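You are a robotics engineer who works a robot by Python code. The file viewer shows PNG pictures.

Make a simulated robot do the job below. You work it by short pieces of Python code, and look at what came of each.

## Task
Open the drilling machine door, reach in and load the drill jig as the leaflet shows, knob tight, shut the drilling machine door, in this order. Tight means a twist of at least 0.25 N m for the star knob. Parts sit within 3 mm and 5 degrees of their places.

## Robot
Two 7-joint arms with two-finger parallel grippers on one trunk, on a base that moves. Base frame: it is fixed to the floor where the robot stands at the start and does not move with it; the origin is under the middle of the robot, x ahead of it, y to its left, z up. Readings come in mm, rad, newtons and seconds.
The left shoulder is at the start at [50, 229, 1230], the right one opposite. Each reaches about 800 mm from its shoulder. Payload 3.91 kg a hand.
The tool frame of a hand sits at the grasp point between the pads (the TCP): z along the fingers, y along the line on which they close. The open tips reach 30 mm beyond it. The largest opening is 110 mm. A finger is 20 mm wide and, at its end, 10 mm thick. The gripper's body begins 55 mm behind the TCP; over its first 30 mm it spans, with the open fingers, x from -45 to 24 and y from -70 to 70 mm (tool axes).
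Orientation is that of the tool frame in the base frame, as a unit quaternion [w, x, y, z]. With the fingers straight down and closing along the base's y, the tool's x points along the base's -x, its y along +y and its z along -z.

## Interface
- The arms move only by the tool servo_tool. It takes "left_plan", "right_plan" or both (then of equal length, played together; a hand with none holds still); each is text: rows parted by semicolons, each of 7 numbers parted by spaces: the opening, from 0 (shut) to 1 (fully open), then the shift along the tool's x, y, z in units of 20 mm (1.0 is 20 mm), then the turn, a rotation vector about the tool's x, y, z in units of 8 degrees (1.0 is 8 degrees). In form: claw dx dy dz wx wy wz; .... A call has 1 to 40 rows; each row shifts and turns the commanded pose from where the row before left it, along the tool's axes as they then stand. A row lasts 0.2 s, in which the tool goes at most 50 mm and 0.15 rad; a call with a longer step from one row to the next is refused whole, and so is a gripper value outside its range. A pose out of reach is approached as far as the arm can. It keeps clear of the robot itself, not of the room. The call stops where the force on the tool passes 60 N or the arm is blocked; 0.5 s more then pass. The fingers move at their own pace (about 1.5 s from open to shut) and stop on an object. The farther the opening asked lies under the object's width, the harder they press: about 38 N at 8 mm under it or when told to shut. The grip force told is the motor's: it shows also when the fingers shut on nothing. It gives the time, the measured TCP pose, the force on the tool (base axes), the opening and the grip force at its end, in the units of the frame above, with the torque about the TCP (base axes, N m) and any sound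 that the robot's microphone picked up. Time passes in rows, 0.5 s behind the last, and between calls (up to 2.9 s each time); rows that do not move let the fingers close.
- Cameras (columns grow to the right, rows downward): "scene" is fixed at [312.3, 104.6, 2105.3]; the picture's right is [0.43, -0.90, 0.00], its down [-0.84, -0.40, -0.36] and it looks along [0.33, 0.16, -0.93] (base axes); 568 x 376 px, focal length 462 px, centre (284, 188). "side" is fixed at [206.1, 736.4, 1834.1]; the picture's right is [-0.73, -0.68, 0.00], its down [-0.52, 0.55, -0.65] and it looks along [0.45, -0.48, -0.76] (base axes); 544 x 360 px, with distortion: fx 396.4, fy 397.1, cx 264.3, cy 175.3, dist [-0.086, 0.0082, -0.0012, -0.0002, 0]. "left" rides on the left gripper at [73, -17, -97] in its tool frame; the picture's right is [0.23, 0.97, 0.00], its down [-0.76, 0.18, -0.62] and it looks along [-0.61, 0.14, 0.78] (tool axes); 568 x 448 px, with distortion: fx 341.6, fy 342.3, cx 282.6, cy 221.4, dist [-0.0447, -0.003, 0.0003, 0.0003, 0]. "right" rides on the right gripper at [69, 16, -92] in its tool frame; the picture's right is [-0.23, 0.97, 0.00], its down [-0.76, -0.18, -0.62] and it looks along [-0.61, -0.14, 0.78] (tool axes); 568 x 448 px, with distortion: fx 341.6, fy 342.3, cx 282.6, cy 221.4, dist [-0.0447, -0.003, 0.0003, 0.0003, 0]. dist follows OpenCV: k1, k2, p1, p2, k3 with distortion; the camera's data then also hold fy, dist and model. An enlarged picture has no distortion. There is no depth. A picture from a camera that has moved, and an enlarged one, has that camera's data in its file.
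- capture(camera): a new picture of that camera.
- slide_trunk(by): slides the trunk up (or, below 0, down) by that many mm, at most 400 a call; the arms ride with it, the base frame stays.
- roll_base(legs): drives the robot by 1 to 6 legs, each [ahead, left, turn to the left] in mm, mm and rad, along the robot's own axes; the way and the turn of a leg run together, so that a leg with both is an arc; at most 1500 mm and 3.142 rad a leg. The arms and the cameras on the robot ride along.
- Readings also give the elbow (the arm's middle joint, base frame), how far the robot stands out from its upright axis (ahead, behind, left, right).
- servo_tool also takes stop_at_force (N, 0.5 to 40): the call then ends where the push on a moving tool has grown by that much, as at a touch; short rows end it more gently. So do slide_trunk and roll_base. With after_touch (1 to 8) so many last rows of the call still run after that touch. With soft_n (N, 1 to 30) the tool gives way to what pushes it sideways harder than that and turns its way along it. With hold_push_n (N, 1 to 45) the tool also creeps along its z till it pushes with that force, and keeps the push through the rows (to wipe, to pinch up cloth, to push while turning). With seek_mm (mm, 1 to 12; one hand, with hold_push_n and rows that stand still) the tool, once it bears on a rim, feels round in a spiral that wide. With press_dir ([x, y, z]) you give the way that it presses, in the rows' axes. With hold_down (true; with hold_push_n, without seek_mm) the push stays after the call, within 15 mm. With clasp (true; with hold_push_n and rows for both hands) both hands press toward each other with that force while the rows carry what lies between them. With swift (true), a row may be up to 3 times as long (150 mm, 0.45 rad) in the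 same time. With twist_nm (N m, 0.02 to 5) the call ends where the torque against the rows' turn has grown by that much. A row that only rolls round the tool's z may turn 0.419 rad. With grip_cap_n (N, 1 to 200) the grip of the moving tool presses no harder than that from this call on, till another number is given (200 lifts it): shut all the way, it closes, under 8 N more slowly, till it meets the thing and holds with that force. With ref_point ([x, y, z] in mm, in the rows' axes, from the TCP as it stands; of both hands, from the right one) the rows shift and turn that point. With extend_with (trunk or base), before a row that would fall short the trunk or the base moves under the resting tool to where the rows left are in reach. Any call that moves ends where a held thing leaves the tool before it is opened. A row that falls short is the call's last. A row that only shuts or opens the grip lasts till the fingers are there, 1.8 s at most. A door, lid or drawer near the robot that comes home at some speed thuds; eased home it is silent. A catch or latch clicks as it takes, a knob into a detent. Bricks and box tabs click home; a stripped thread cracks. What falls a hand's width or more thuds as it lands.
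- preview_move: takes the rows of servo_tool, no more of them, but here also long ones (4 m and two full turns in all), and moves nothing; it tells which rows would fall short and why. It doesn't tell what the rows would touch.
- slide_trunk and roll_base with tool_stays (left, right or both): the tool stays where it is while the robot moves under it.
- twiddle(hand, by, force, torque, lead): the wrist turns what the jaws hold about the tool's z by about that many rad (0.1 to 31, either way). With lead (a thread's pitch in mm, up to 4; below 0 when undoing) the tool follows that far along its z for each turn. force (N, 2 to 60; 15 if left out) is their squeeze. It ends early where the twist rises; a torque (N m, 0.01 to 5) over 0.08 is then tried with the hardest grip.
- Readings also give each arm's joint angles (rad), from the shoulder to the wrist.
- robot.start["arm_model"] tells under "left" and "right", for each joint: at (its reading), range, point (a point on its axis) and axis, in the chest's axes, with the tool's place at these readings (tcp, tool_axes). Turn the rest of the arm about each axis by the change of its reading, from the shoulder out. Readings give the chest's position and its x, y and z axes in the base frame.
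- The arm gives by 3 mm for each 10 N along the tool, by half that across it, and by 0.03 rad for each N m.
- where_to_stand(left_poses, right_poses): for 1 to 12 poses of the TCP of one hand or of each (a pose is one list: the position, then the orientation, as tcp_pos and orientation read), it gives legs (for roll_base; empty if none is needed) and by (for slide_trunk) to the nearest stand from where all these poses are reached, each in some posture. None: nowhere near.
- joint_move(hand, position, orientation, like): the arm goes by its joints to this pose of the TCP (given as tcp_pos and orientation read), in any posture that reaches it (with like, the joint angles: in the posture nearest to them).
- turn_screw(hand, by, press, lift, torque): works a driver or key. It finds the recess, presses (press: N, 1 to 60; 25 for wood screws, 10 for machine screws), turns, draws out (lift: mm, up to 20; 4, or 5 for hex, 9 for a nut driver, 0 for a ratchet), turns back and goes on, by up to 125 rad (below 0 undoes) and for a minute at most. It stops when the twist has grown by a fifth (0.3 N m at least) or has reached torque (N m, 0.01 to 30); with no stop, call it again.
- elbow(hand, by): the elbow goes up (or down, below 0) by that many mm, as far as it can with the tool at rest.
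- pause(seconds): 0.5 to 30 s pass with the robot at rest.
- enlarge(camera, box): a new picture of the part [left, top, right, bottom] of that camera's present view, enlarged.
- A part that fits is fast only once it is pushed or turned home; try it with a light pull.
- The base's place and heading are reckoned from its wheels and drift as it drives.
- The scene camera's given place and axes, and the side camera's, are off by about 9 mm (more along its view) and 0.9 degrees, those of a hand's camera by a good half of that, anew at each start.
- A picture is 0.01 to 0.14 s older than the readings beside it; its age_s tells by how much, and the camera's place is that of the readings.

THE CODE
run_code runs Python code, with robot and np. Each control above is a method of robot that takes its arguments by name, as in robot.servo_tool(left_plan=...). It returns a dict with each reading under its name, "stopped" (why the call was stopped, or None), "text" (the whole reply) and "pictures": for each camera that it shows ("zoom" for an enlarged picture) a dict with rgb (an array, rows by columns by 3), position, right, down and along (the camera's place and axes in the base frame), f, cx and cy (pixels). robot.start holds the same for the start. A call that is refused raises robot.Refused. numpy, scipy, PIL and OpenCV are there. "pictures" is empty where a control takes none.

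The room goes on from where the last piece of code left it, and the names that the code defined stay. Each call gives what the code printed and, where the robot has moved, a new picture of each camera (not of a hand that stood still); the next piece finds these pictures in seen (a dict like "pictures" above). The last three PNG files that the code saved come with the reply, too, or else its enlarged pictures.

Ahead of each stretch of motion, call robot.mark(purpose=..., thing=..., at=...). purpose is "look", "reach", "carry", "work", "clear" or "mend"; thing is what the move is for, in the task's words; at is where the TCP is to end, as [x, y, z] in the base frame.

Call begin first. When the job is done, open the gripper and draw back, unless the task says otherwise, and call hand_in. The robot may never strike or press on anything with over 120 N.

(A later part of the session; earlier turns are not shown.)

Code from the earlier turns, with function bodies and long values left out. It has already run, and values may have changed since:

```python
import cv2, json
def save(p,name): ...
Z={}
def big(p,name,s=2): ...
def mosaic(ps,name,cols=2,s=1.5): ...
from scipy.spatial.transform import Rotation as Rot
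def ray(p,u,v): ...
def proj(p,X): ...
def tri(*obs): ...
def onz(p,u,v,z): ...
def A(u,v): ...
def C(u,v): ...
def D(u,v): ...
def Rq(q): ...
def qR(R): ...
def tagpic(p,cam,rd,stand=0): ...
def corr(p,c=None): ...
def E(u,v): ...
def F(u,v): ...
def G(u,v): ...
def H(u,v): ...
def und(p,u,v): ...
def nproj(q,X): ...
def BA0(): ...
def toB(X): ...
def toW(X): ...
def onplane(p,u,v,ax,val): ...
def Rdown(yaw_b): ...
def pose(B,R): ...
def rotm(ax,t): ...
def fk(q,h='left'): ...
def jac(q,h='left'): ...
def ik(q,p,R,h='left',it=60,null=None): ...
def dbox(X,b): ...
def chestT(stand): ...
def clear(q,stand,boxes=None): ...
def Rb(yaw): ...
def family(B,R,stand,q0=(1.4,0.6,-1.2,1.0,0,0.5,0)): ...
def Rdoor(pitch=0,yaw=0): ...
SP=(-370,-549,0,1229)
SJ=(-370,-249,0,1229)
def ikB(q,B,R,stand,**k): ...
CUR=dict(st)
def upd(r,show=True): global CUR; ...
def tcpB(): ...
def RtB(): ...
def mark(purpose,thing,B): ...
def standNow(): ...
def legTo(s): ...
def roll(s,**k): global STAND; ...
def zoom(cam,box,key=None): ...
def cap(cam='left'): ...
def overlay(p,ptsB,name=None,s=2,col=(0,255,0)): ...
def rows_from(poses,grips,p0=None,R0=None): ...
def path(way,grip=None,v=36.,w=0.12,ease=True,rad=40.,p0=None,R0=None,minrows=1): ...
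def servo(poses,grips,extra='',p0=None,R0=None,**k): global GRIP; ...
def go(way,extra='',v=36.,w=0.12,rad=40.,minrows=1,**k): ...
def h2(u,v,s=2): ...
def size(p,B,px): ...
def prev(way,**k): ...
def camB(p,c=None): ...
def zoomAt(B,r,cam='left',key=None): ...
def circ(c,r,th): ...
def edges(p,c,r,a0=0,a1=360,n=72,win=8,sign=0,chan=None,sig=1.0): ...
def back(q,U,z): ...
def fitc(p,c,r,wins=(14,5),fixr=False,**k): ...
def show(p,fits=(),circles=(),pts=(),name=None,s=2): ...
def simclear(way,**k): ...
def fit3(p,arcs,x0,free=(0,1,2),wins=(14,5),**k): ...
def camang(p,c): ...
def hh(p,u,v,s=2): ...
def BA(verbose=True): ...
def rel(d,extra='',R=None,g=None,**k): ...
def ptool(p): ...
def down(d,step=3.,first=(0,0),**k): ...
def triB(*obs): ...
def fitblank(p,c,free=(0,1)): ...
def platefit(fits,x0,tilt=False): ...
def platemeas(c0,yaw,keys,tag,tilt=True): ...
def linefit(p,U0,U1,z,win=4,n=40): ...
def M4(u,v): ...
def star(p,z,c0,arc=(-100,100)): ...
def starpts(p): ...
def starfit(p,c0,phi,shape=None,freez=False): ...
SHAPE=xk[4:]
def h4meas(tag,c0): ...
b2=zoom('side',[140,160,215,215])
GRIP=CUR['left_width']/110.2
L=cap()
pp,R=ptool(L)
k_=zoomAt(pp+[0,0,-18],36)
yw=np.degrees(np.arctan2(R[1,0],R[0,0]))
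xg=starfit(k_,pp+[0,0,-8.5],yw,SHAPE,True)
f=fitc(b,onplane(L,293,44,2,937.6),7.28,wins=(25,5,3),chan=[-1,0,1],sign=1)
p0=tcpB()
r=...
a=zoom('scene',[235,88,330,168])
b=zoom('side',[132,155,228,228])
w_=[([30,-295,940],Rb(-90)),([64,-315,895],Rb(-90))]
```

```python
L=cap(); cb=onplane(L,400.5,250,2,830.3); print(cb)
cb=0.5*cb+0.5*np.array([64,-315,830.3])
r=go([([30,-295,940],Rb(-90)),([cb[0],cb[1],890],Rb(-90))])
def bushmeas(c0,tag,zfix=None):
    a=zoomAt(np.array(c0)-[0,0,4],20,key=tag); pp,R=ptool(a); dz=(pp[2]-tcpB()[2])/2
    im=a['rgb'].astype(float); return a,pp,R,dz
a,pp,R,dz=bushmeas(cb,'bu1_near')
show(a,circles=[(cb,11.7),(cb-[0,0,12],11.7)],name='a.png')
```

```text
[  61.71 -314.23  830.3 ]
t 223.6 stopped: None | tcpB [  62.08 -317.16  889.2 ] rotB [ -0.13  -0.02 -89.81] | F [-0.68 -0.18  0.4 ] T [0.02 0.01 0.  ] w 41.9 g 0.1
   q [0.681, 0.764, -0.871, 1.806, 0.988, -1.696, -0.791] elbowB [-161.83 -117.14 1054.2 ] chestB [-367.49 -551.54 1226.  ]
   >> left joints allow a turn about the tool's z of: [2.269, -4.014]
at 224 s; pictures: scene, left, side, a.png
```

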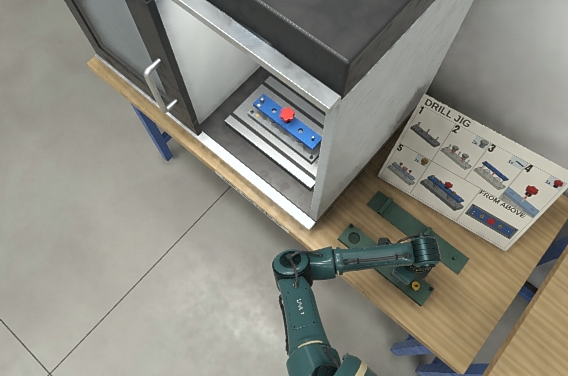

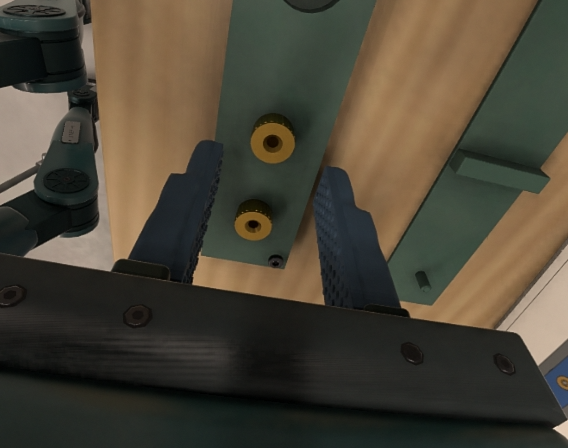

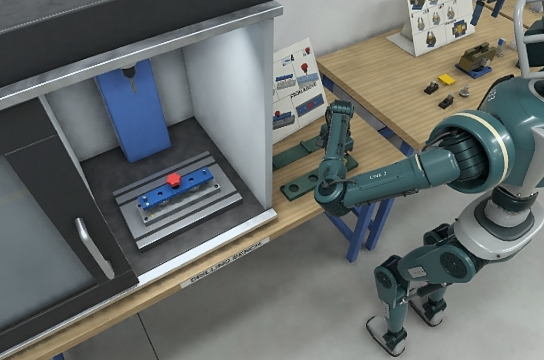

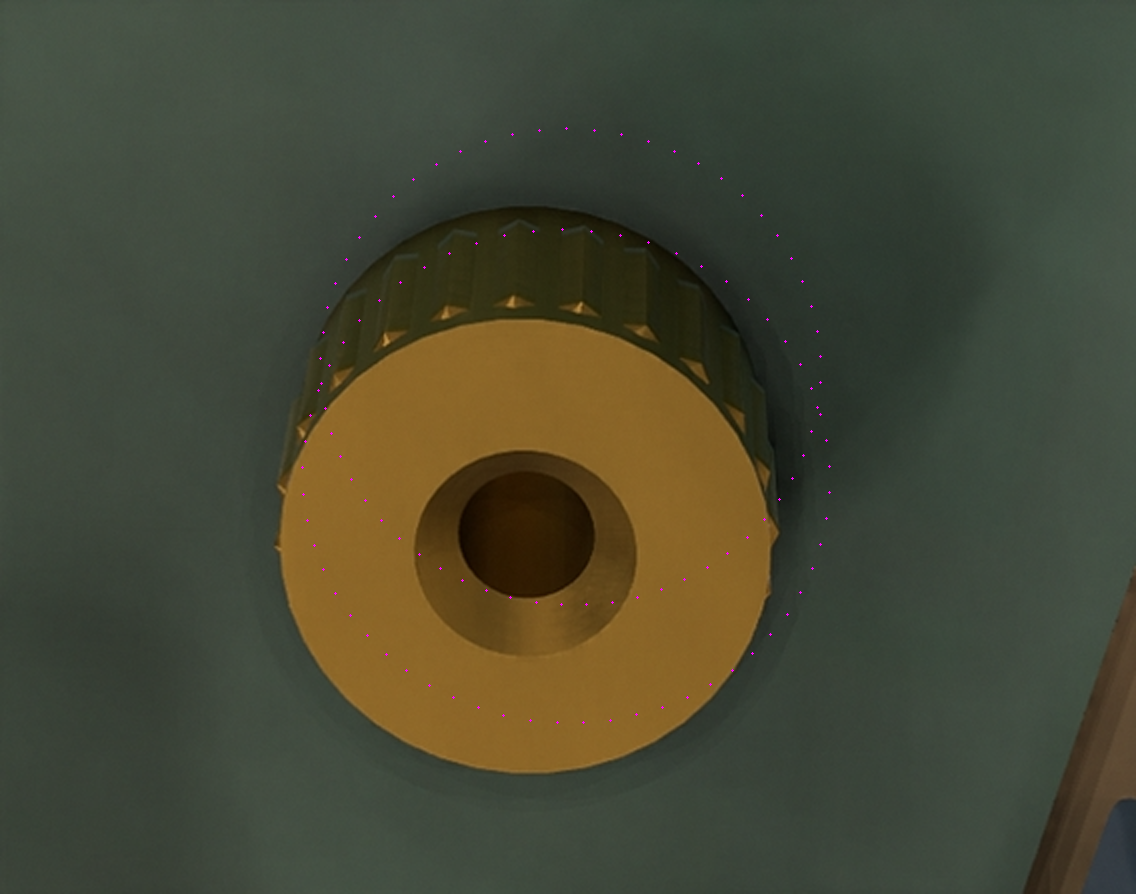

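```python
def goldc(p,z):
    im=p['rgb'].astype(float); m=((im[...,0]-im[...,2])>0.55*np.percentile(im[...,0]-im[...,2],97)).astype(np.uint8); m=cv2.morphologyEx(m,cv2.MORPH_OPEN,np.ones((7,7),np.uint8))
    cs,_=cv2.findContours(m,cv2.RETR_EXTERNAL,cv2.CHAIN_APPROX_NONE); H_,W_=m.shape
    cs=[c for c in cs if cv2.contourArea(c)>8000]; cn=min(cs,key=lambda c:np.linalg.norm(c[:,0].mean(0)-[W_/2,H_/2]))
    return back(camB(p),cn[:,0].astype(float),z).mean(0)
def bushfit(p,z):
    return fitc(p,goldc(p,z),11.0,wins=(14,4,3),chan=[1,0,-1],sign=-1)
f=bushfit(a,830.3+dz); print(f['c'],f['r'],f['n'],f['rms'],pp)
b2=zoomAt(f['c']+[0,-55,-4],20); f2=bushfit(b2,830.3+dz); print(f2['c'],f2['r'],f2['n'],f2['c']-f['c'])
fb=fitc(a,f['c']-[0,0,13],11,a0=45,a1=150,wins=(10,4,3),chan=[0,0,1],sign=1,fixr=True); print('foot',fb['c']-f['c'],fb['n'])
d=f['c']-pp-R@[0.25,-0.47,0]; print(d)
if f['n'][0]>60 and np.abs(d[:2]).max()<4:
    p=tcpB(); r=go([([p[0]+d[0],p[1]+d[1],p[2]+d[2]+20.3],Rb(-90))],extra='; 0 0 0 0 0 0 0',v=12)
    a=zoomAt(tcpB()+[0,0,-24],20,key='bu1_grip'); pp,R=ptool(a)
    for dz_ in (-19.5,-20.5,-21.5):
        fg=bushfit(a,pp[2]+dz_); print('in tool',R.T@(fg['c']-pp),fg['r'],fg['n'])
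    show(a,[fg],name='a.png')
```

```text
[  61.76 -318.09  830.63] 10.999458239945628 (71, 71) 0.027167581721376403 [  62.19 -317.64  889.87]
[  61.94 -373.11  830.63] 10.992908096981365 (71, 71) [  0.17 -55.01   0.  ]
foot [ -0.01   0.   -13.  ] (72, 72)
[  0.04  -0.7  -59.23]
t 225.6 stopped: None | tcpB [  64.38 -316.44  851.7 ] rotB [  0.02  -0.13 -90.22] | F [-1.47 -0.29 -0.6 ] T [0.01 0.02 0.01] w 20.4 g 38.2
   q [0.635, 0.742, -0.906, 1.735, 0.932, -1.606, -0.827] elbowB [-169.92 -127.5  1042.1 ] chestB [-367.61 -551.47 1226.  ]
   >> left joints allow a turn about the tool's z of: [2.269, -4.712]
in tool [ 0.47 -0.56 19.5 ] 10.922755377089286 (63, 63)
in tool [-0.16 -0.46 20.5 ] 11.015221828822847 (63, 63)
in tool [-0.79 -0.36 21.5 ] 11.107687860127498 (63, 63)
at 226 s; pictures: scene, left, side, a.png
```

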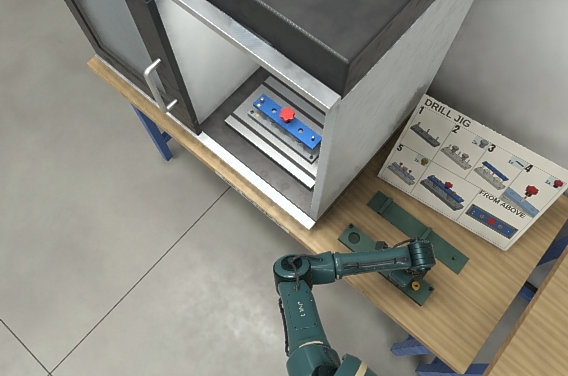

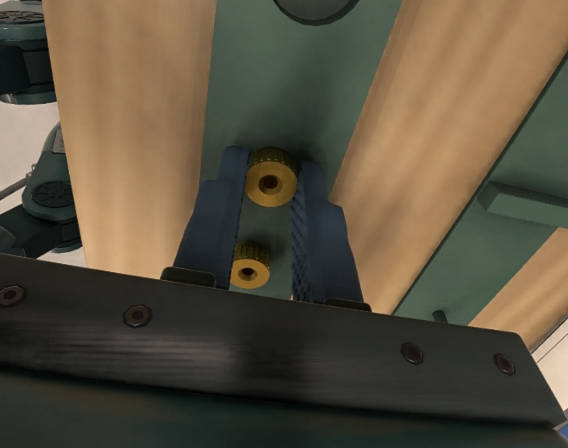

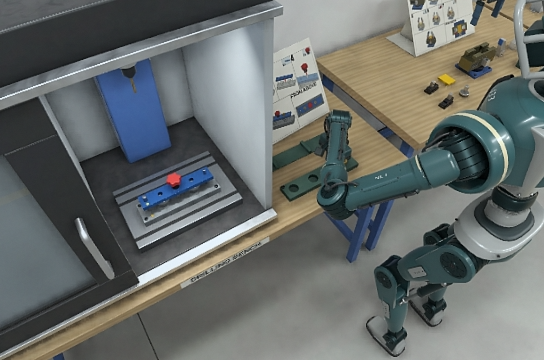

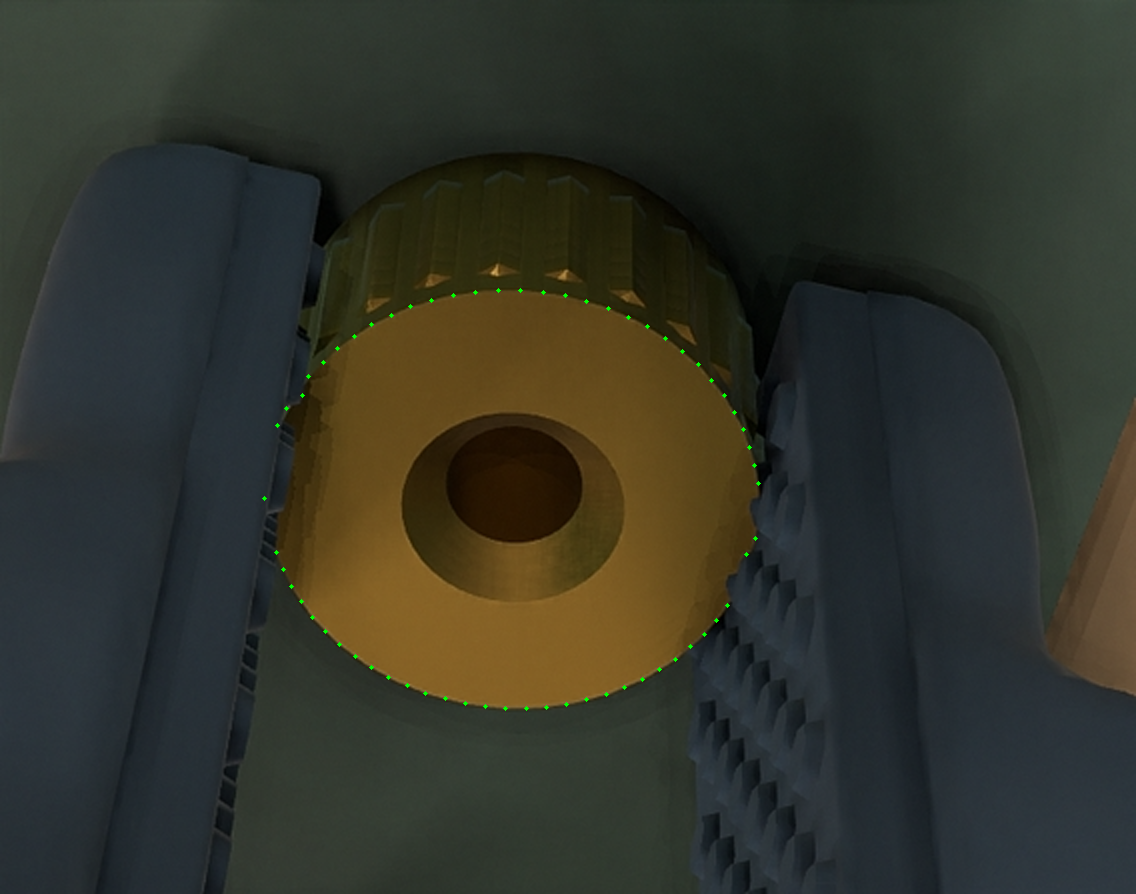

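```python
mark('carry','first bush',[175,240,971])
p=tcpB()
r=go([([p[0],p[1],895],None),([10,-260,945],None),([-100,-150,975],Rb(-90))],rad=25)
if not r['stopped']: r=roll(SJ)
if not r['stopped']:
    w_=[([50,215,1035],Rb(-90)),([160,239,1035],None),([175,239,1020],None)]
    if simclear(w_)>40: r=go(w_)
L=cap(); Z['J5_full']=L
```

```text
t 228.0 stopped: None | tcpB [-101.41 -151.22  975.3 ] rotB [  0.24   0.16 -89.9 ] | F [ 0.03 -0.1  -0.9 ] T [-0.02 -0.01  0.  ] w 20.4 g 38.6
   q [0.335, 1.88, -0.757, 2.313, 1.515, -1.082, -0.981] elbowB [-331.36  -23.13 1308.3 ] chestB [-367.68 -551.59 1226.  ]
   >> left joints allow a turn about the tool's z of: [1.92, -3.84]
leg [-1.8, 302.6, -0.0033]
t 231.4 stopped: None | tcpB [-103.38  149.17  974.5 ] rotB [  0.2    0.41 -89.9 ] | F [-0.07 -0.12 -0.7 ] T [0.04 0.   0.01] w 20.4 g 37.8
   q [0.335, 1.876, -0.756, 2.313, 1.513, -1.086, -0.979] elbowB [-332.54  276.64 1309.3 ] chestB [-371.47 -248.69 1227.7 ]
min clear 107  max ik err 0.0 q [ 1.11  0.81 -0.64  0.95  0.96 -1.83 -1.66] elbow [-115.44  197.24 1144.35]
t 233.9 stopped: None | tcpB [ 174.36  240.01 1020.  ] rotB [ -0.    -0.   -90.06] | F [-0.4  -0.42 -0.6 ] T [ 0.04 -0.01 -0.03] w 20.4 g 37.3
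   q [1.14, 0.834, -0.709, 0.956, 1.018, -1.808, -1.646] elbowB [-118.97  201.   1149.2 ] chestB [-371.09 -249.31 1227.7 ]
   >> left joints allow a turn about the tool's z of: [1.396, -4.887]
at 234 s; pictures: scene, right, left, side
```

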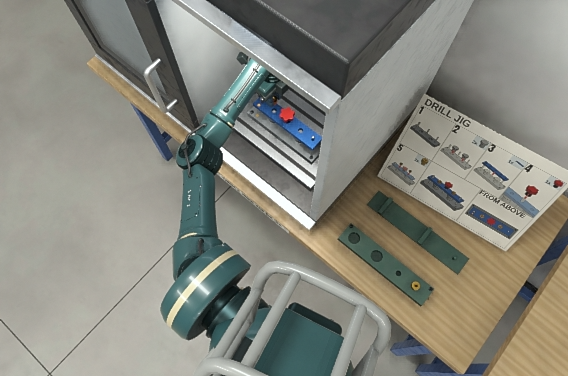

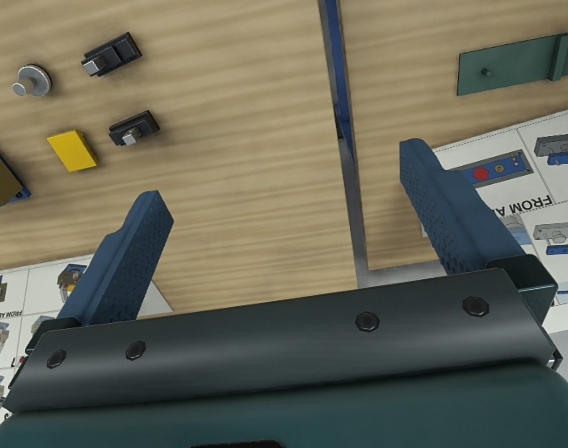

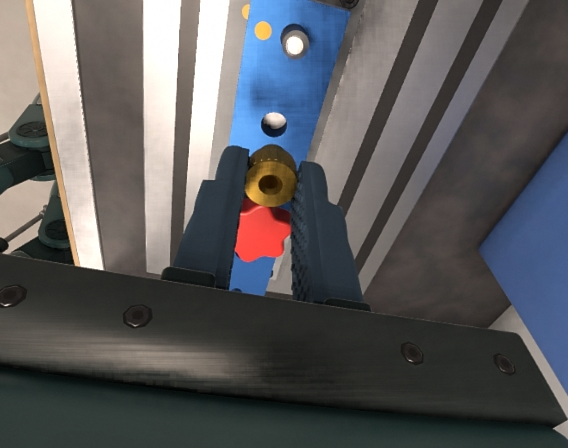

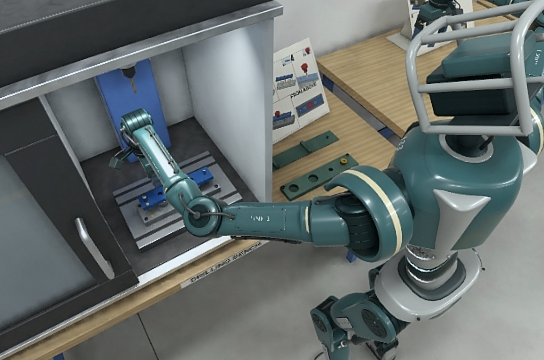

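```python
def bush_hole(tag,uv,ztop=20.3):
    L=cap(); pp,R=ptool(L); dz=(pp[2]-tcpB()[2])/2
    a=zoom('left',[205,100,340,212],tag)
    fg=fitc(a,pp+R@[0,-.47,ztop],11,wins=(8,4,3),chan=[1,0,-1],sign=-1); print('bush',R.T@(fg['c']-pp),fg['r'],fg['n'])
    fh=fitc(a,onplane(L,*uv,2,937.9+dz),7.28,wins=(8,4,3),chan=[-1,0,1],sign=1); print('hole',fh['c'],fh['r'],fh['n'])
    bt=R.T@(fg['c']-pp); d=fh['c']-(pp+R@[bt[0],bt[1],45]); print('offset',d,np.degrees(Rot.from_matrix(R@Rb(-90).T).as_rotvec()))
    show(a,[fg,fh],name='a.png'); return bt,fh,d
BT,fh,d=bush_hole('J5_hole',(274,124))
dd=zoom('left',[240,0,320,65],'J5_pin'); pp,R=ptool(dd)
fd=fitc(dd,onplane(L,263,31,2,fh['c'][2]),4,wins=(10,4,3),chan=[1,0,-1],sign=-1); print('dot',fd['c']-fh['c'],fd['r'],fd['n']); DOT2H=fh['c']-fd['c']
```

```text
bush [-0.01 -0.49 20.3 ] 10.985144648492067 (57, 58)
hole [172.95 238.59 937.96] 7.264869221453902 (72, 72)
offset [  0.08  -0.01 -37.16] [ 0.01  0.   -0.08]
dot [-15.01  44.77   0.  ] 3.962662503868139 (72, 72)
at 234 s; pictures: a.png
```

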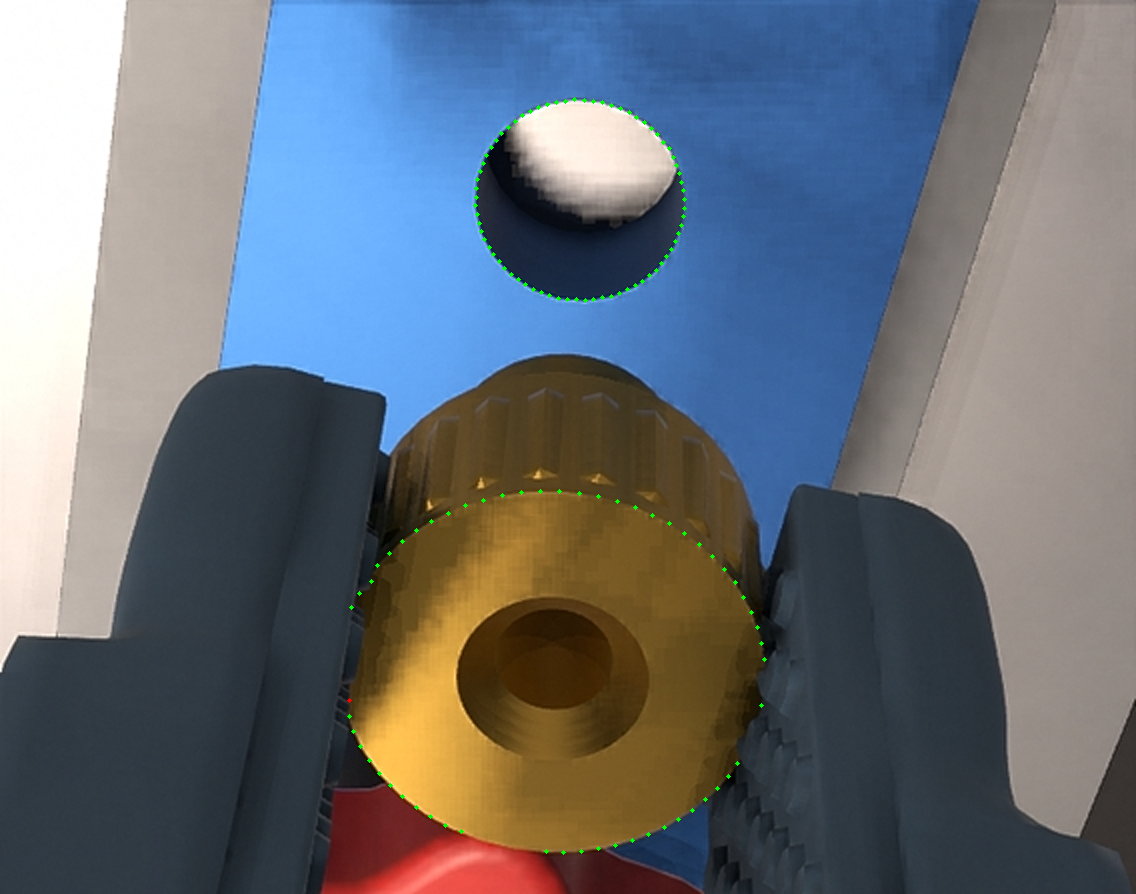

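```python
a=Z['J5_hole']; pp,R=ptool(a)
for h_ in (44,45,46):
    fs=fitc(a,pp+R@[BT[0],BT[1],h_],7,a0=55,a1=140,wins=(8,4,3),chan=[-1,0,1],sign=1,fixr=True); print(h_,R.T@(fs['c']-pp),fs['n'])
def bush_insert(d0,fh,BT,tag):
    p=tcpB(); r=go([(p+[d0[0],d0[1],d0[2]/2],None),(p+[d0[0],d0[1],d0[2]+6],None)],v=12)
    L=cap(); pp,R=ptool(L); dz=(pp[2]-tcpB()[2])/2; tip=pp+R@[BT[0],BT[1],45]
    a=zoomAt([tip[0],tip[1]+3,940],13,key=tag)
    f=fitc(a,[tip[0],tip[1],937.9+dz],7.28,a0=35,a1=160,wins=(20,5,3),chan=[-1,0,1],sign=1,fixr=True); d=f['c']-tip; print('rim',d,f['n'],f['rms'])
    show(a,[f],name='a.png'); return d,f
d,f=bush_insert(d,fh,BT,'J5_low')
pp,R=ptool(Z['J5_low']); dd=zoom('left',[225,0,330,80]); 
fd=fitc(dd,f['c']-DOT2H,4,wins=(20,4,3),chan=[1,0,-1],sign=-1); d2=fd['c']+DOT2H-(pp+R@[BT[0],BT[1],45]); print('by dot',d2,fd['r'],fd['n'])
```

```text
44 [-0.12 -0.48 44.  ] (72, 72)
45 [-0.59 -0.4  45.  ] (72, 72)
46 [-1.06 -0.32 46.  ] (72, 72)
t 235.2 stopped: None | tcpB [174.96 240.48 990.5 ] rotB [  0.25   0.03 -90.06] | F [-0.44  0.09 -0.6 ] T [-0.03  0.01  0.02] w 20.4 g 37.9
   q [1.086, 0.826, -0.709, 0.942, 1.014, -1.747, -1.649] elbowB [-118.09  198.86 1138.4 ] chestB [-371.07 -249.41 1227.7 ]
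   >> left joints allow a turn about the tool's z of: [1.396, -5.236]
rim [-0.32 -0.18 -7.7 ] (72, 72) 0.02214095450212449
by dot [-0.47 -0.   -7.7 ] 3.9806053528986025 (72, 72)
at 235 s; pictures: scene, left, side, a.png
```

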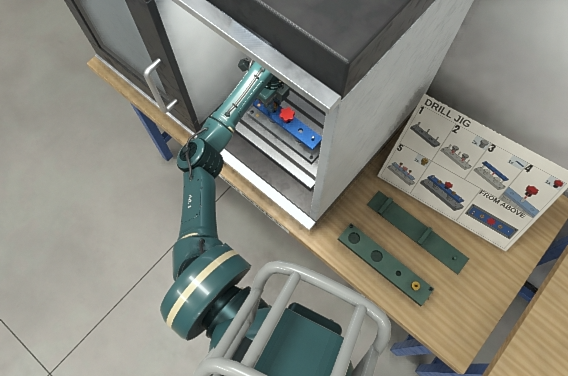

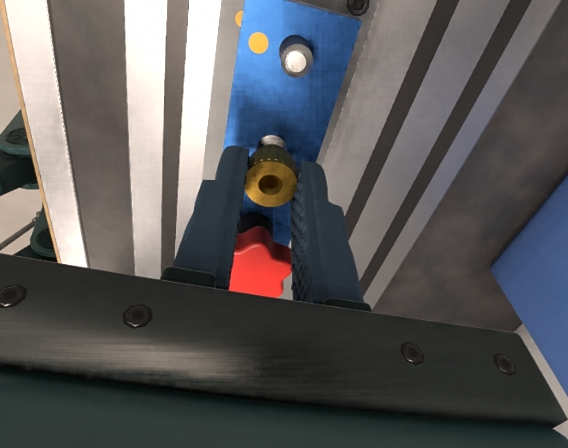

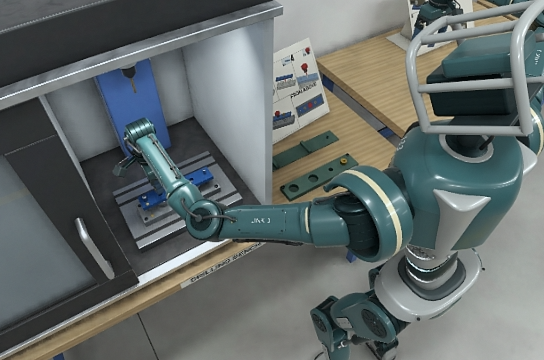

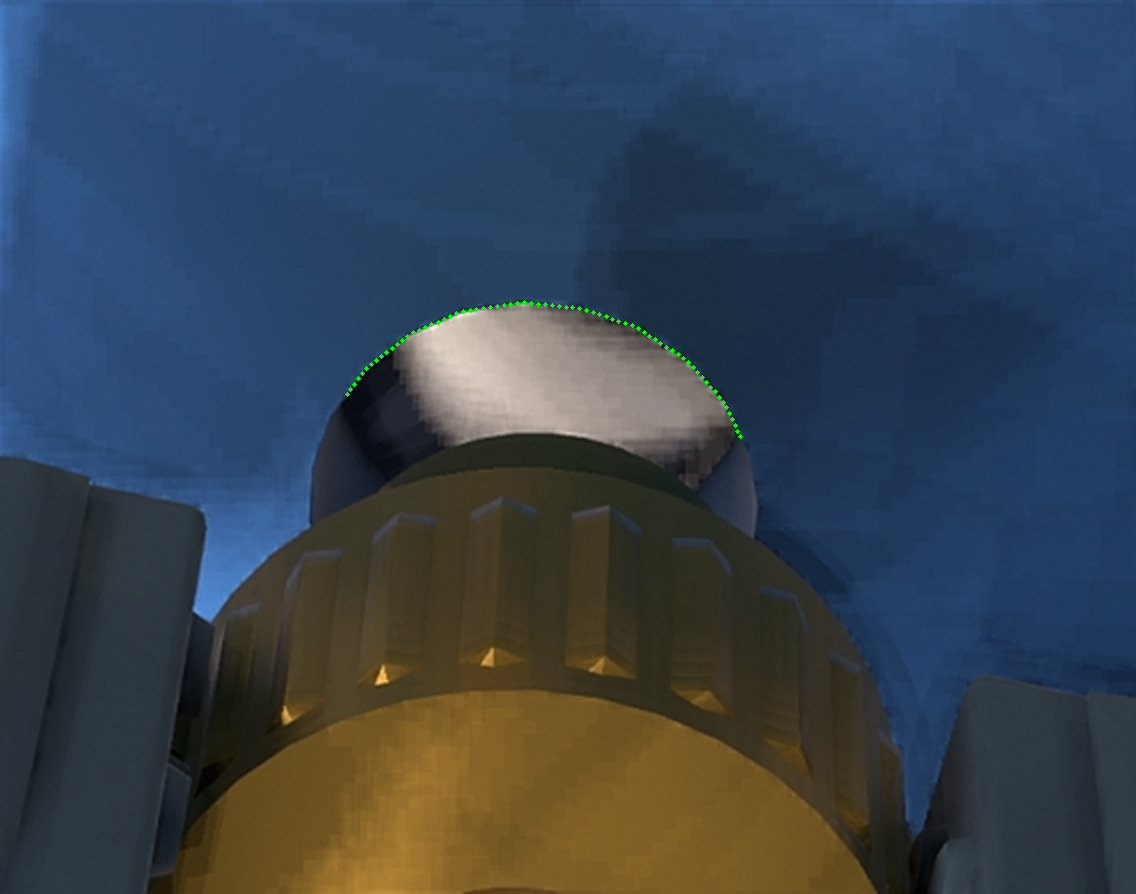

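```python
r=down(23,step=2.5,first=(-0.35,-0.1),stop_at_force=6)
L=cap(); pp,R=ptool(L); a=zoomAt(pp+[0,0,-26],22)
fg=fitc(a,pp+R@[0,-.47,20.3],11,wins=(8,4,3),chan=[1,0,-1],sign=-1); print('bush',R.T@(fg['c']-pp),fg['c'],fg['r'],fg['n'])
```

```text
t 237.9 stopped: stopped in row 10 (left hand): the force on the tool changed by as much as was asked; the commanded pose now lies on the row's line, as far along as the tool got | tcpB [175.44 239.06 971.  ] rotB [  0.25   0.03 -90.06] | F [ 0.22 -0.04  0.  ] T [ 0.02  0.01 -0.03] w 20.4 g 37.7
   q [1.052, 0.819, -0.709, 0.927, 1.011, -1.707, -1.655] elbowB [-122.9  195.6 1130.4] chestB [-371.26 -249.46 1227.6 ]
   >> left joints allow a turn about the tool's z of: [1.396, -5.236]
   >> stopped in row 10 (left hand): the force on the tool changed by as much as was asked; the commanded pose now lies on the row's line, as far along as the tool got
bush [-0.   -0.47 20.3 ] [175.1  239.14 949.96] 10.979314558110358 (61, 63)
at 238 s; pictures: scene, left, side, 278_zoom.png
```

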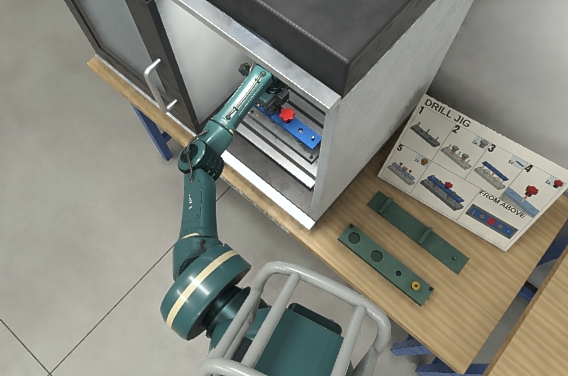

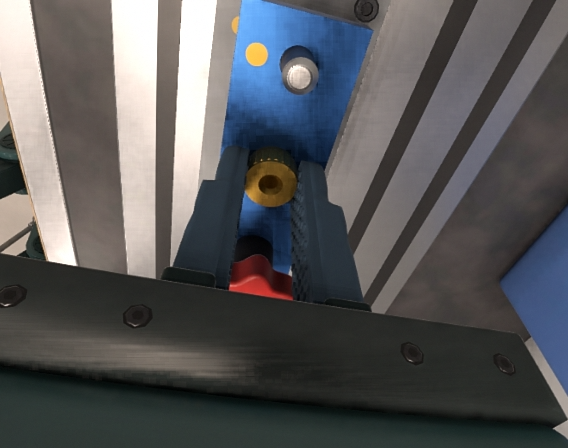

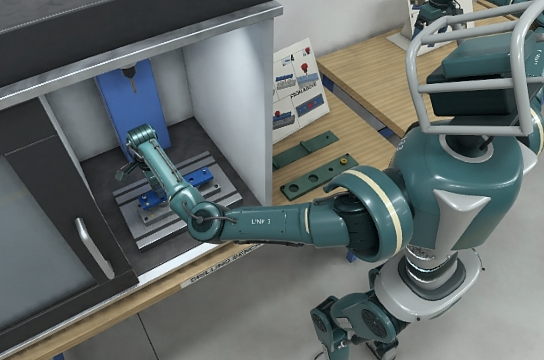

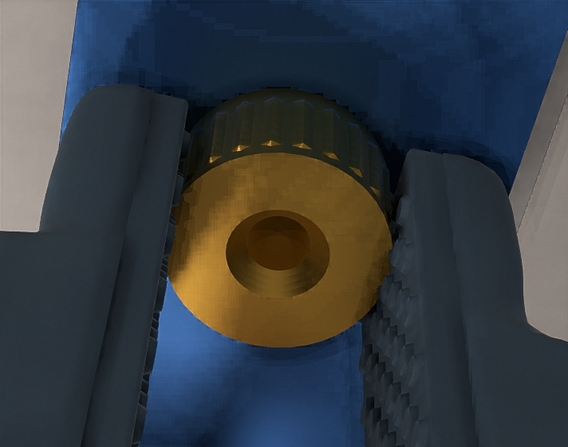

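```python
G42=0.38
mark('clear','first bush',[-100,120,985])
p0=tcpB();R0=RtB()
ps,gs=path([([p0[0],p0[1],1028],None),([60,195,1028],None),([-100,120,985],Rb(-90))],grip=G42,rad=28)
r=servo([(p0,R0)]+ps,[G42]+gs)
if not r['stopped']:
    mark('reach','second bush',[63,-371,851])
    r=roll(SP)
s1=zoom('scene',[235,88,330,168]); s2=zoom('side',[132,155,228,228])
if not r['stopped']:
    w_=[([30,-340,940],Rb(-90)),([63,-371,890],Rb(-90))]
    if simclear(w_)>40: r=go(w_)
a,pp,R,dz=bushmeas([63,-371,830.3],'bu2_near'); f=bushfit(a,830.3+dz); print(f['c'],f['r'],f['n'],f['rms'],pp)
d=f['c']-pp-R@[0.1,-0.47,0]; print(d)
mosaic([s1,s2,dict(rgb=show(a,[f],s=1))],'m.png',cols=3,s=1)
```

```text
t 241.4 stopped: None | tcpB [-100.82  121.18  986.5 ] rotB [ -0.16   0.24 -90.06] | F [0.1  0.03 1.1 ] T [-0.02  0.   -0.02] w 41.5 g 0.1
   q [0.433, 1.782, -0.74, 2.37, 1.492, -1.229, -0.876] elbowB [-331.15  287.27 1276.3 ] chestB [-370.53 -248.33 1225.8 ]
   >> left joints allow a turn about the tool's z of: [2.094, -3.84]
leg [0.4, -300.7, -0.0008]
t 244.9 stopped: None | tcpB [-100.53 -179.15  985.5 ] rotB [ -0.14   0.11 -90.06] | F [ 0.22 -0.04 -0.3 ] T [ 0.06 -0.02  0.02] w 41.5 g 0.1
   q [0.433, 1.782, -0.742, 2.37, 1.492, -1.227, -0.878] elbowB [-328.7   -16.83 1279.8 ] chestB [-370.91 -548.84 1225.7 ]
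min clear 112  max ik err 0.0 q [ 0.72  0.62 -0.92  1.78  0.93 -1.76 -0.7 ] elbow [-139.79 -153.36 1036.23]
t 247.3 stopped: None | tcpB [  63.62 -372.56  889.9 ] rotB [ -0.03   0.25 -90.06] | F [-0.17  0.26  0.  ] T [ 0.03 -0.    0.01] w 41.5 g 0.1
   q [0.77, 0.644, -0.986, 1.784, 0.977, -1.721, -0.667] elbowB [-135.53 -145.27 1048.3 ] chestB [-370.91 -548.84 1225.2 ]
   >> left joints allow a turn about the tool's z of: [2.443, -3.84]
[  61.56 -371.84  830.74] 10.97245202698422 (71, 71) 0.02871283030477992 [  62.68 -371.92  890.79]
[ -0.65  -0.02 -60.05]
at 247 s; pictures: scene, right, left, side, m.png
```

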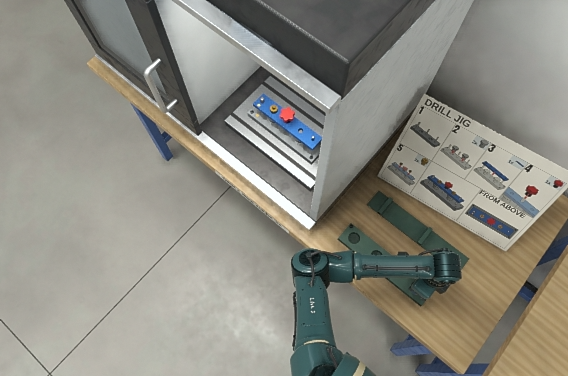

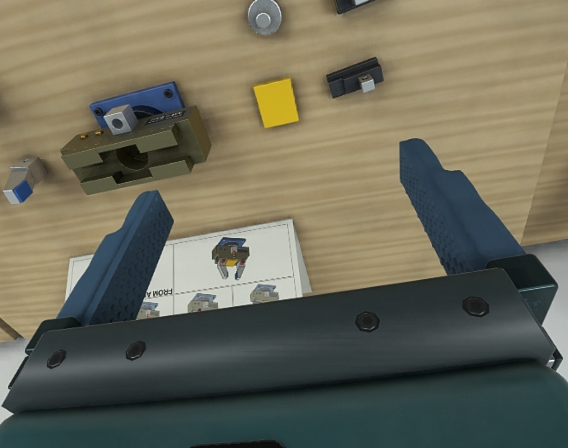

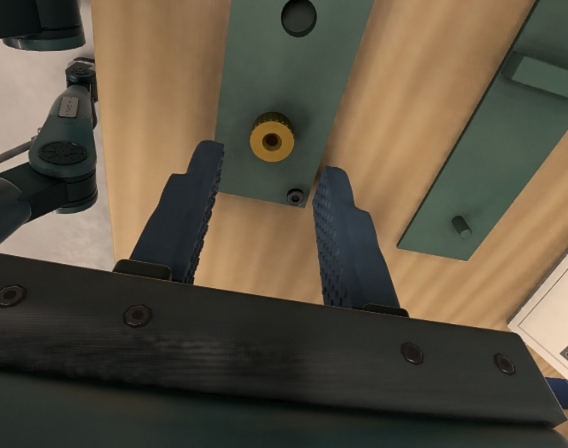

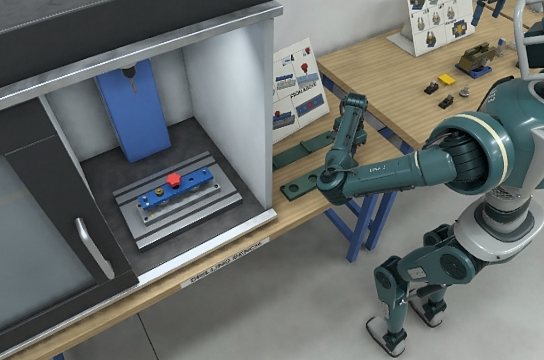

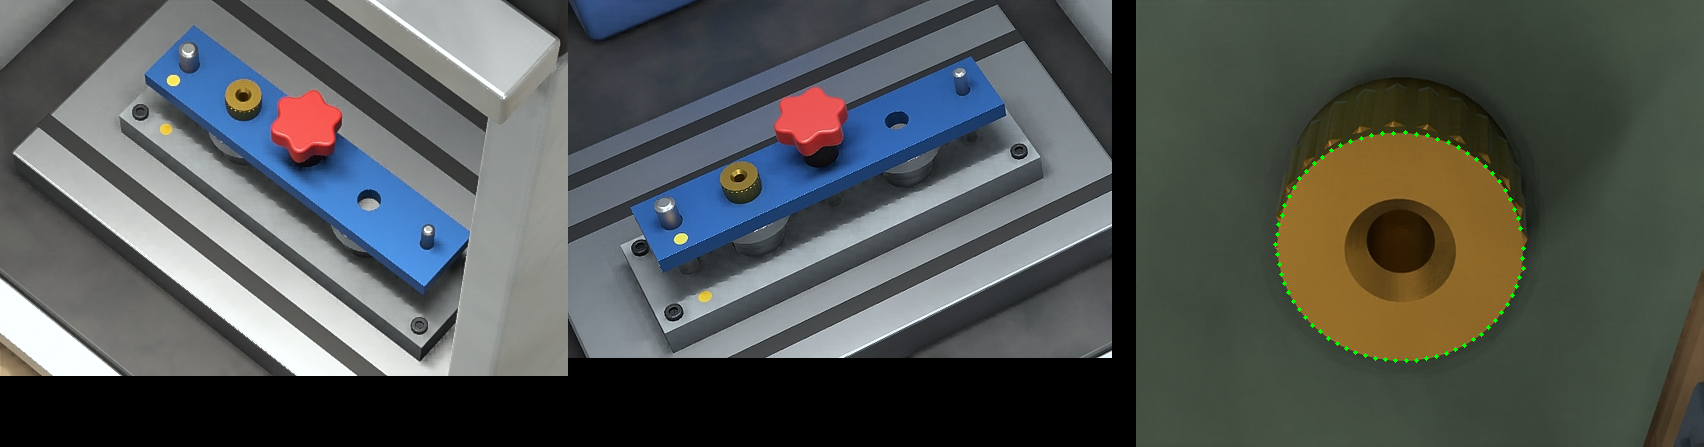

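```python
p=tcpB(); r=go([([p[0]+d[0],p[1]+d[1],p[2]+d[2]+20.3],Rb(-90))],extra='; 0 0 0 0 0 0 0',v=12)
a=zoomAt(tcpB()+[0,0,-24],20,key='bu2_grip'); pp,R=ptool(a)
fg=fitc(a,pp+R@[0,-.47,20.3],11,wins=(14,4,3),chan=[1,0,-1],sign=-1); print('in tool',R.T@(fg['c']-pp),fg['r'],fg['n'])
ZT2=(97.77+20.3)*10.99/fg['r']-97.77; print('top at',ZT2)
if 19<CUR['left_width']<23 and not r['stopped']:
    mark('carry','second bush',[175,140,971])
    p=tcpB()
    r=go([([p[0],p[1],895],None),([10,-300,945],None),([-100,-180,975],Rb(-90))],rad=25)
    if not r['stopped']: r=roll(SJ)
    if not r['stopped']:
        w_=[([50,135,1040],Rb(-90)),([160,139,1040],None),([174,139,1022],None)]
        if simclear(w_)>40: r=go(w_)
```

```text
t 249.3 stopped: None | tcpB [  61.78 -371.5   850.6 ] rotB [ -0.22  -0.29 -90.06] | F [-0.23  0.46  0.2 ] T [ 0.01 -0.05  0.02] w 20.6 g 37.5
   q [0.714, 0.634, -1.018, 1.721, 0.918, -1.62, -0.696] elbowB [-146.09 -152.98 1035.6 ] chestB [-370.91 -548.84 1225.2 ]
   >> left joints allow a turn about the tool's z of: [2.443, -4.363]
in tool [-0.33 -0.37 20.3 ] 11.08002404172068 (62, 62)
top at 19.34069354308818
t 251.9 stopped: None | tcpB [-101.56 -179.94  975.3 ] rotB [  0.02  -0.13 -89.9 ] | F [-0.04 -0.22  0.  ] T [-0.03  0.02  0.03] w 20.6 g 38.2
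   q [0.428, 1.768, -0.771, 2.37, 1.454, -1.206, -0.866] elbowB [-328.75  -14.36 1274.9 ] chestB [-370.91 -548.84 1225.2 ]
   >> left joints allow a turn about the tool's z of: [2.094, -3.84]
leg [1.1, 299.8, -0.0014]
t 255.2 stopped: None | tcpB [-98.66 125.07 975.7 ] rotB [  0.16  -0.24 -90.32] | F [ 0.36  0.2  -0.5 ] T [0.04 0.01 0.03] w 20.6 g 38.5
   q [0.429, 1.766, -0.771, 2.37, 1.454, -1.21, -0.864] elbowB [-324.09  292.58 1272.1 ] chestB [-369.53 -244.33 1225.1 ]
min clear 102  max ik err 0.0 q [ 1.08  0.79 -0.73  1.26  1.08 -1.88 -1.32] elbow [-109.92  193.6  1129.46]
t 257.6 stopped: None | tcpB [ 175.23  138.55 1020.6 ] rotB [ -0.14   0.11 -89.81] | F [ 0.22 -0.04 -1.5 ] T [-0.01  0.02 -0.01] w 20.6 g 38.5
   q [1.154, 0.834, -0.902, 1.262, 1.189, -1.806, -1.278] elbowB [-111.7   202.44 1148.  ] chestB [-369.23 -242.39 1224.6 ]
   >> left joints allow a turn about the tool's z of: [1.745, -4.363]
at 258 s; pictures: scene, right, left, side, 290_zoom.png
```

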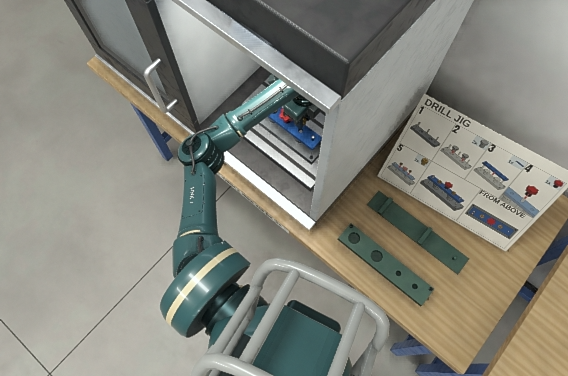

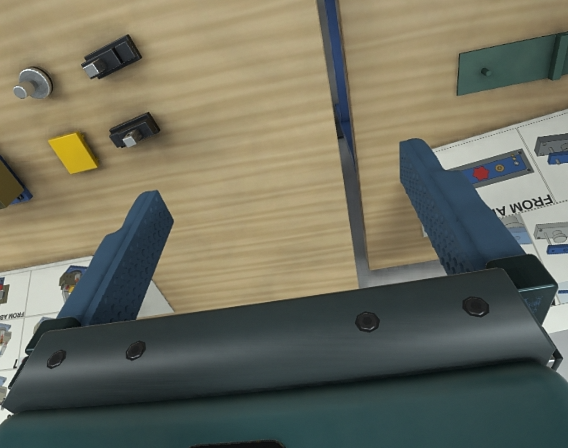

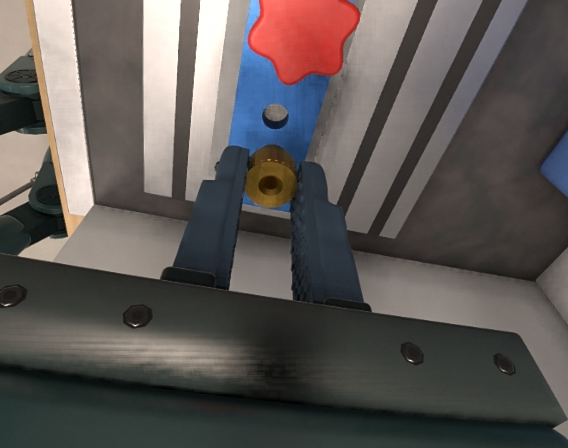

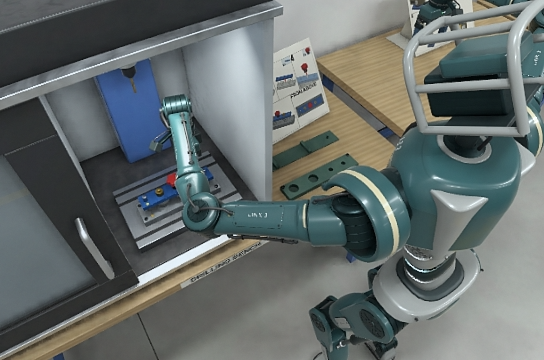

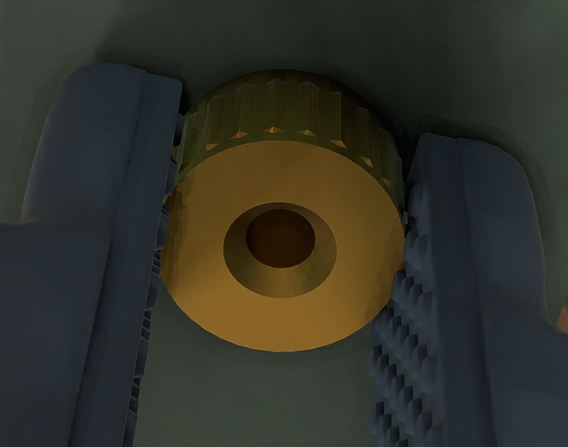

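```python
BT,fh,d=bush_hole('J6_hole',(275.5,116),ztop=19.45)
if fh['n'][0]>60 and np.abs(d[:2]).max()<7:
    d,f=bush_insert(d,fh,BT,'J6_low')
    if f['n'][0]>60 and np.abs(d[:2]).max()<1.8:
        r=down(-d[2]+16,step=2.5,first=d[:2],stop_at_force=6)
```

```text
bush [ 0.19 -0.48 19.45] 10.954510064589176 (65, 67)
hole [172.36 142.31 937.46] 7.2368537298712745 (72, 72)
offset [ -0.28   4.58 -37.26] [0.13 0.12 0.18]
t 259.1 stopped: None | tcpB [174.28 143.27 989.5 ] rotB [ -0.03   0.25 -89.81] | F [ 0.43 -0.82 -0.6 ] T [ 0.01 -0.03 -0.01] w 20.6 g 38.3
   q [1.1, 0.838, -0.909, 1.243, 1.175, -1.742, -1.299] elbowB [-114.91  203.23 1137.4 ] chestB [-369.32 -242.41 1224.6 ]
   >> left joints allow a turn about the tool's z of: [1.745, -4.538]
rim [ 0.65 -0.61 -6.59] (72, 72) 0.021259949818342883
t 261.2 stopped: None | tcpB [174.54 142.3  969.8 ] rotB [ -0.11  -0.14 -89.81] | F [-0.82 -0.01  4.4 ] T [-0.05 -0.    0.  ] w 20.6 g 38.0
   q [1.093, 0.841, -0.958, 1.229, 1.192, -1.682, -1.297] elbowB [-119.13  204.27 1134.6 ] chestB [-369.82 -243.27 1224.4 ]
   >> left joints allow a turn about the tool's z of: [1.745, -4.538]
at 261 s; pictures: scene, left, side, a.png
```

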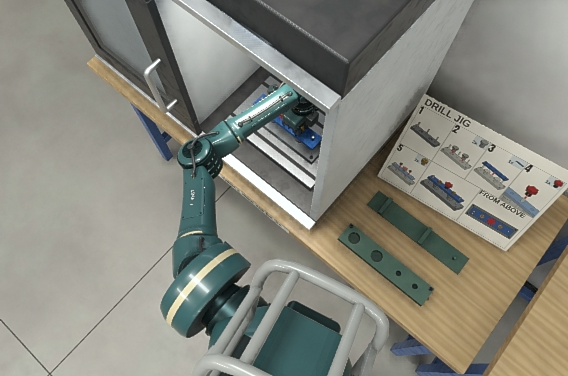

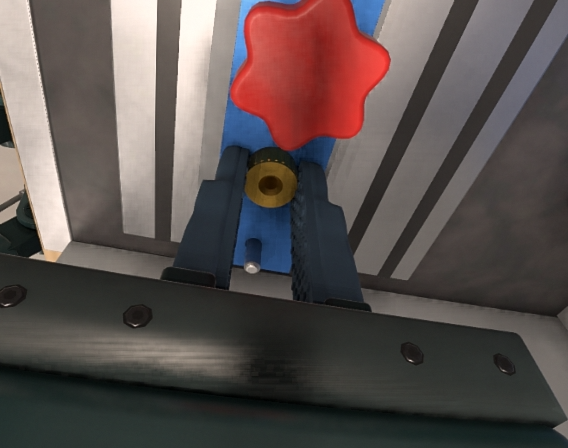

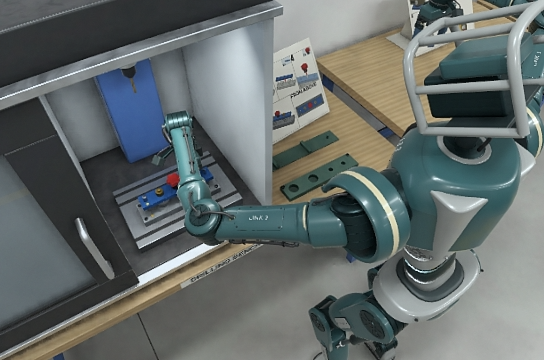

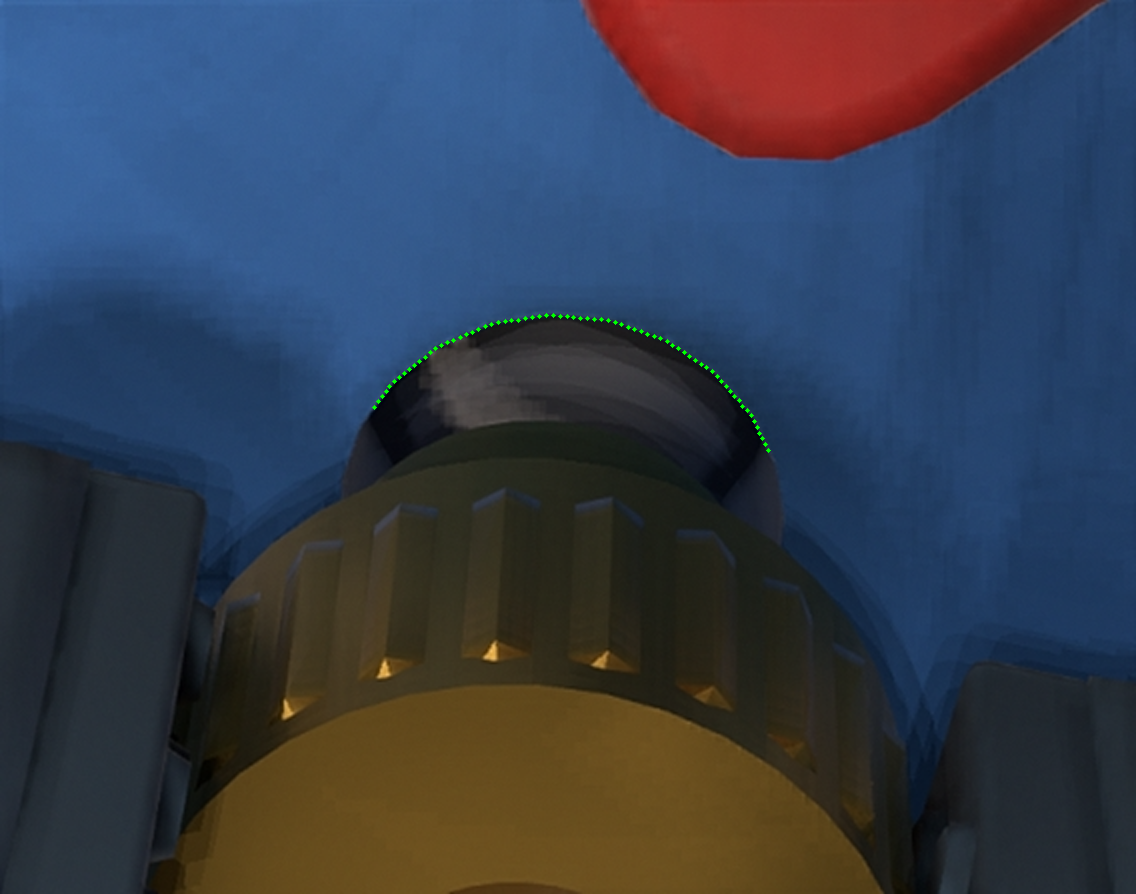

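```python
SD=(-590,-252,0,1229)
mark('clear','second bush',[-10,190,1050])
p0=tcpB();R0=RtB()
ps,gs=path([([p0[0],p0[1],1035],None),([100,155,1045],Rb(-70),0.42),([-10,190,1050],Rb(-25),0.5)],grip=G42,rad=28,w=0.135)
r=servo([(p0,R0)]+ps,[G42]+gs)
if not r['stopped']:
    mark('reach','drilling machine door handle',[-48,442,1090])
    r=roll(SD)
a=zoom('scene',[240,88,330,160],'s_done'); b=zoom('side',[132,160,225,225],'d_done'); big(a,'a.png'); big(b,'b.png')
```

```text
t 265.3 stopped: None | tcpB [  -8.26  189.76 1047.4 ] rotB [ -0.03   0.23 -24.94] | F [-0.12  0.07 -0.3 ] T [-0.01  0.02  0.01] w 54.4 g 0.1
   q [0.798, 1.536, -0.73, 1.967, 1.574, -1.646, -0.01] elbowB [-291.14  293.26 1215.1 ] chestB [-368.39 -242.79 1224.  ]
   >> left joints allow a turn about the tool's z of: [2.967, -2.967]
leg [-221.6, -9.6, 0.003]
t 267.4 stopped: None | tcpB [-230.39  180.57 1049.7 ] rotB [  0.21   0.14 -24.83] | F [ 0.14 -0.9  -0.2 ] T [ 0.01  0.   -0.01] w 54.4 g 0.0
   q [0.799, 1.532, -0.73, 1.965, 1.573, -1.649, -0.012] elbowB [-513.4   283.41 1214.6 ] chestB [-589.49 -253.15 1223.7 ]
at 267 s; pictures: scene, right, left, side, a.png, b.png
```

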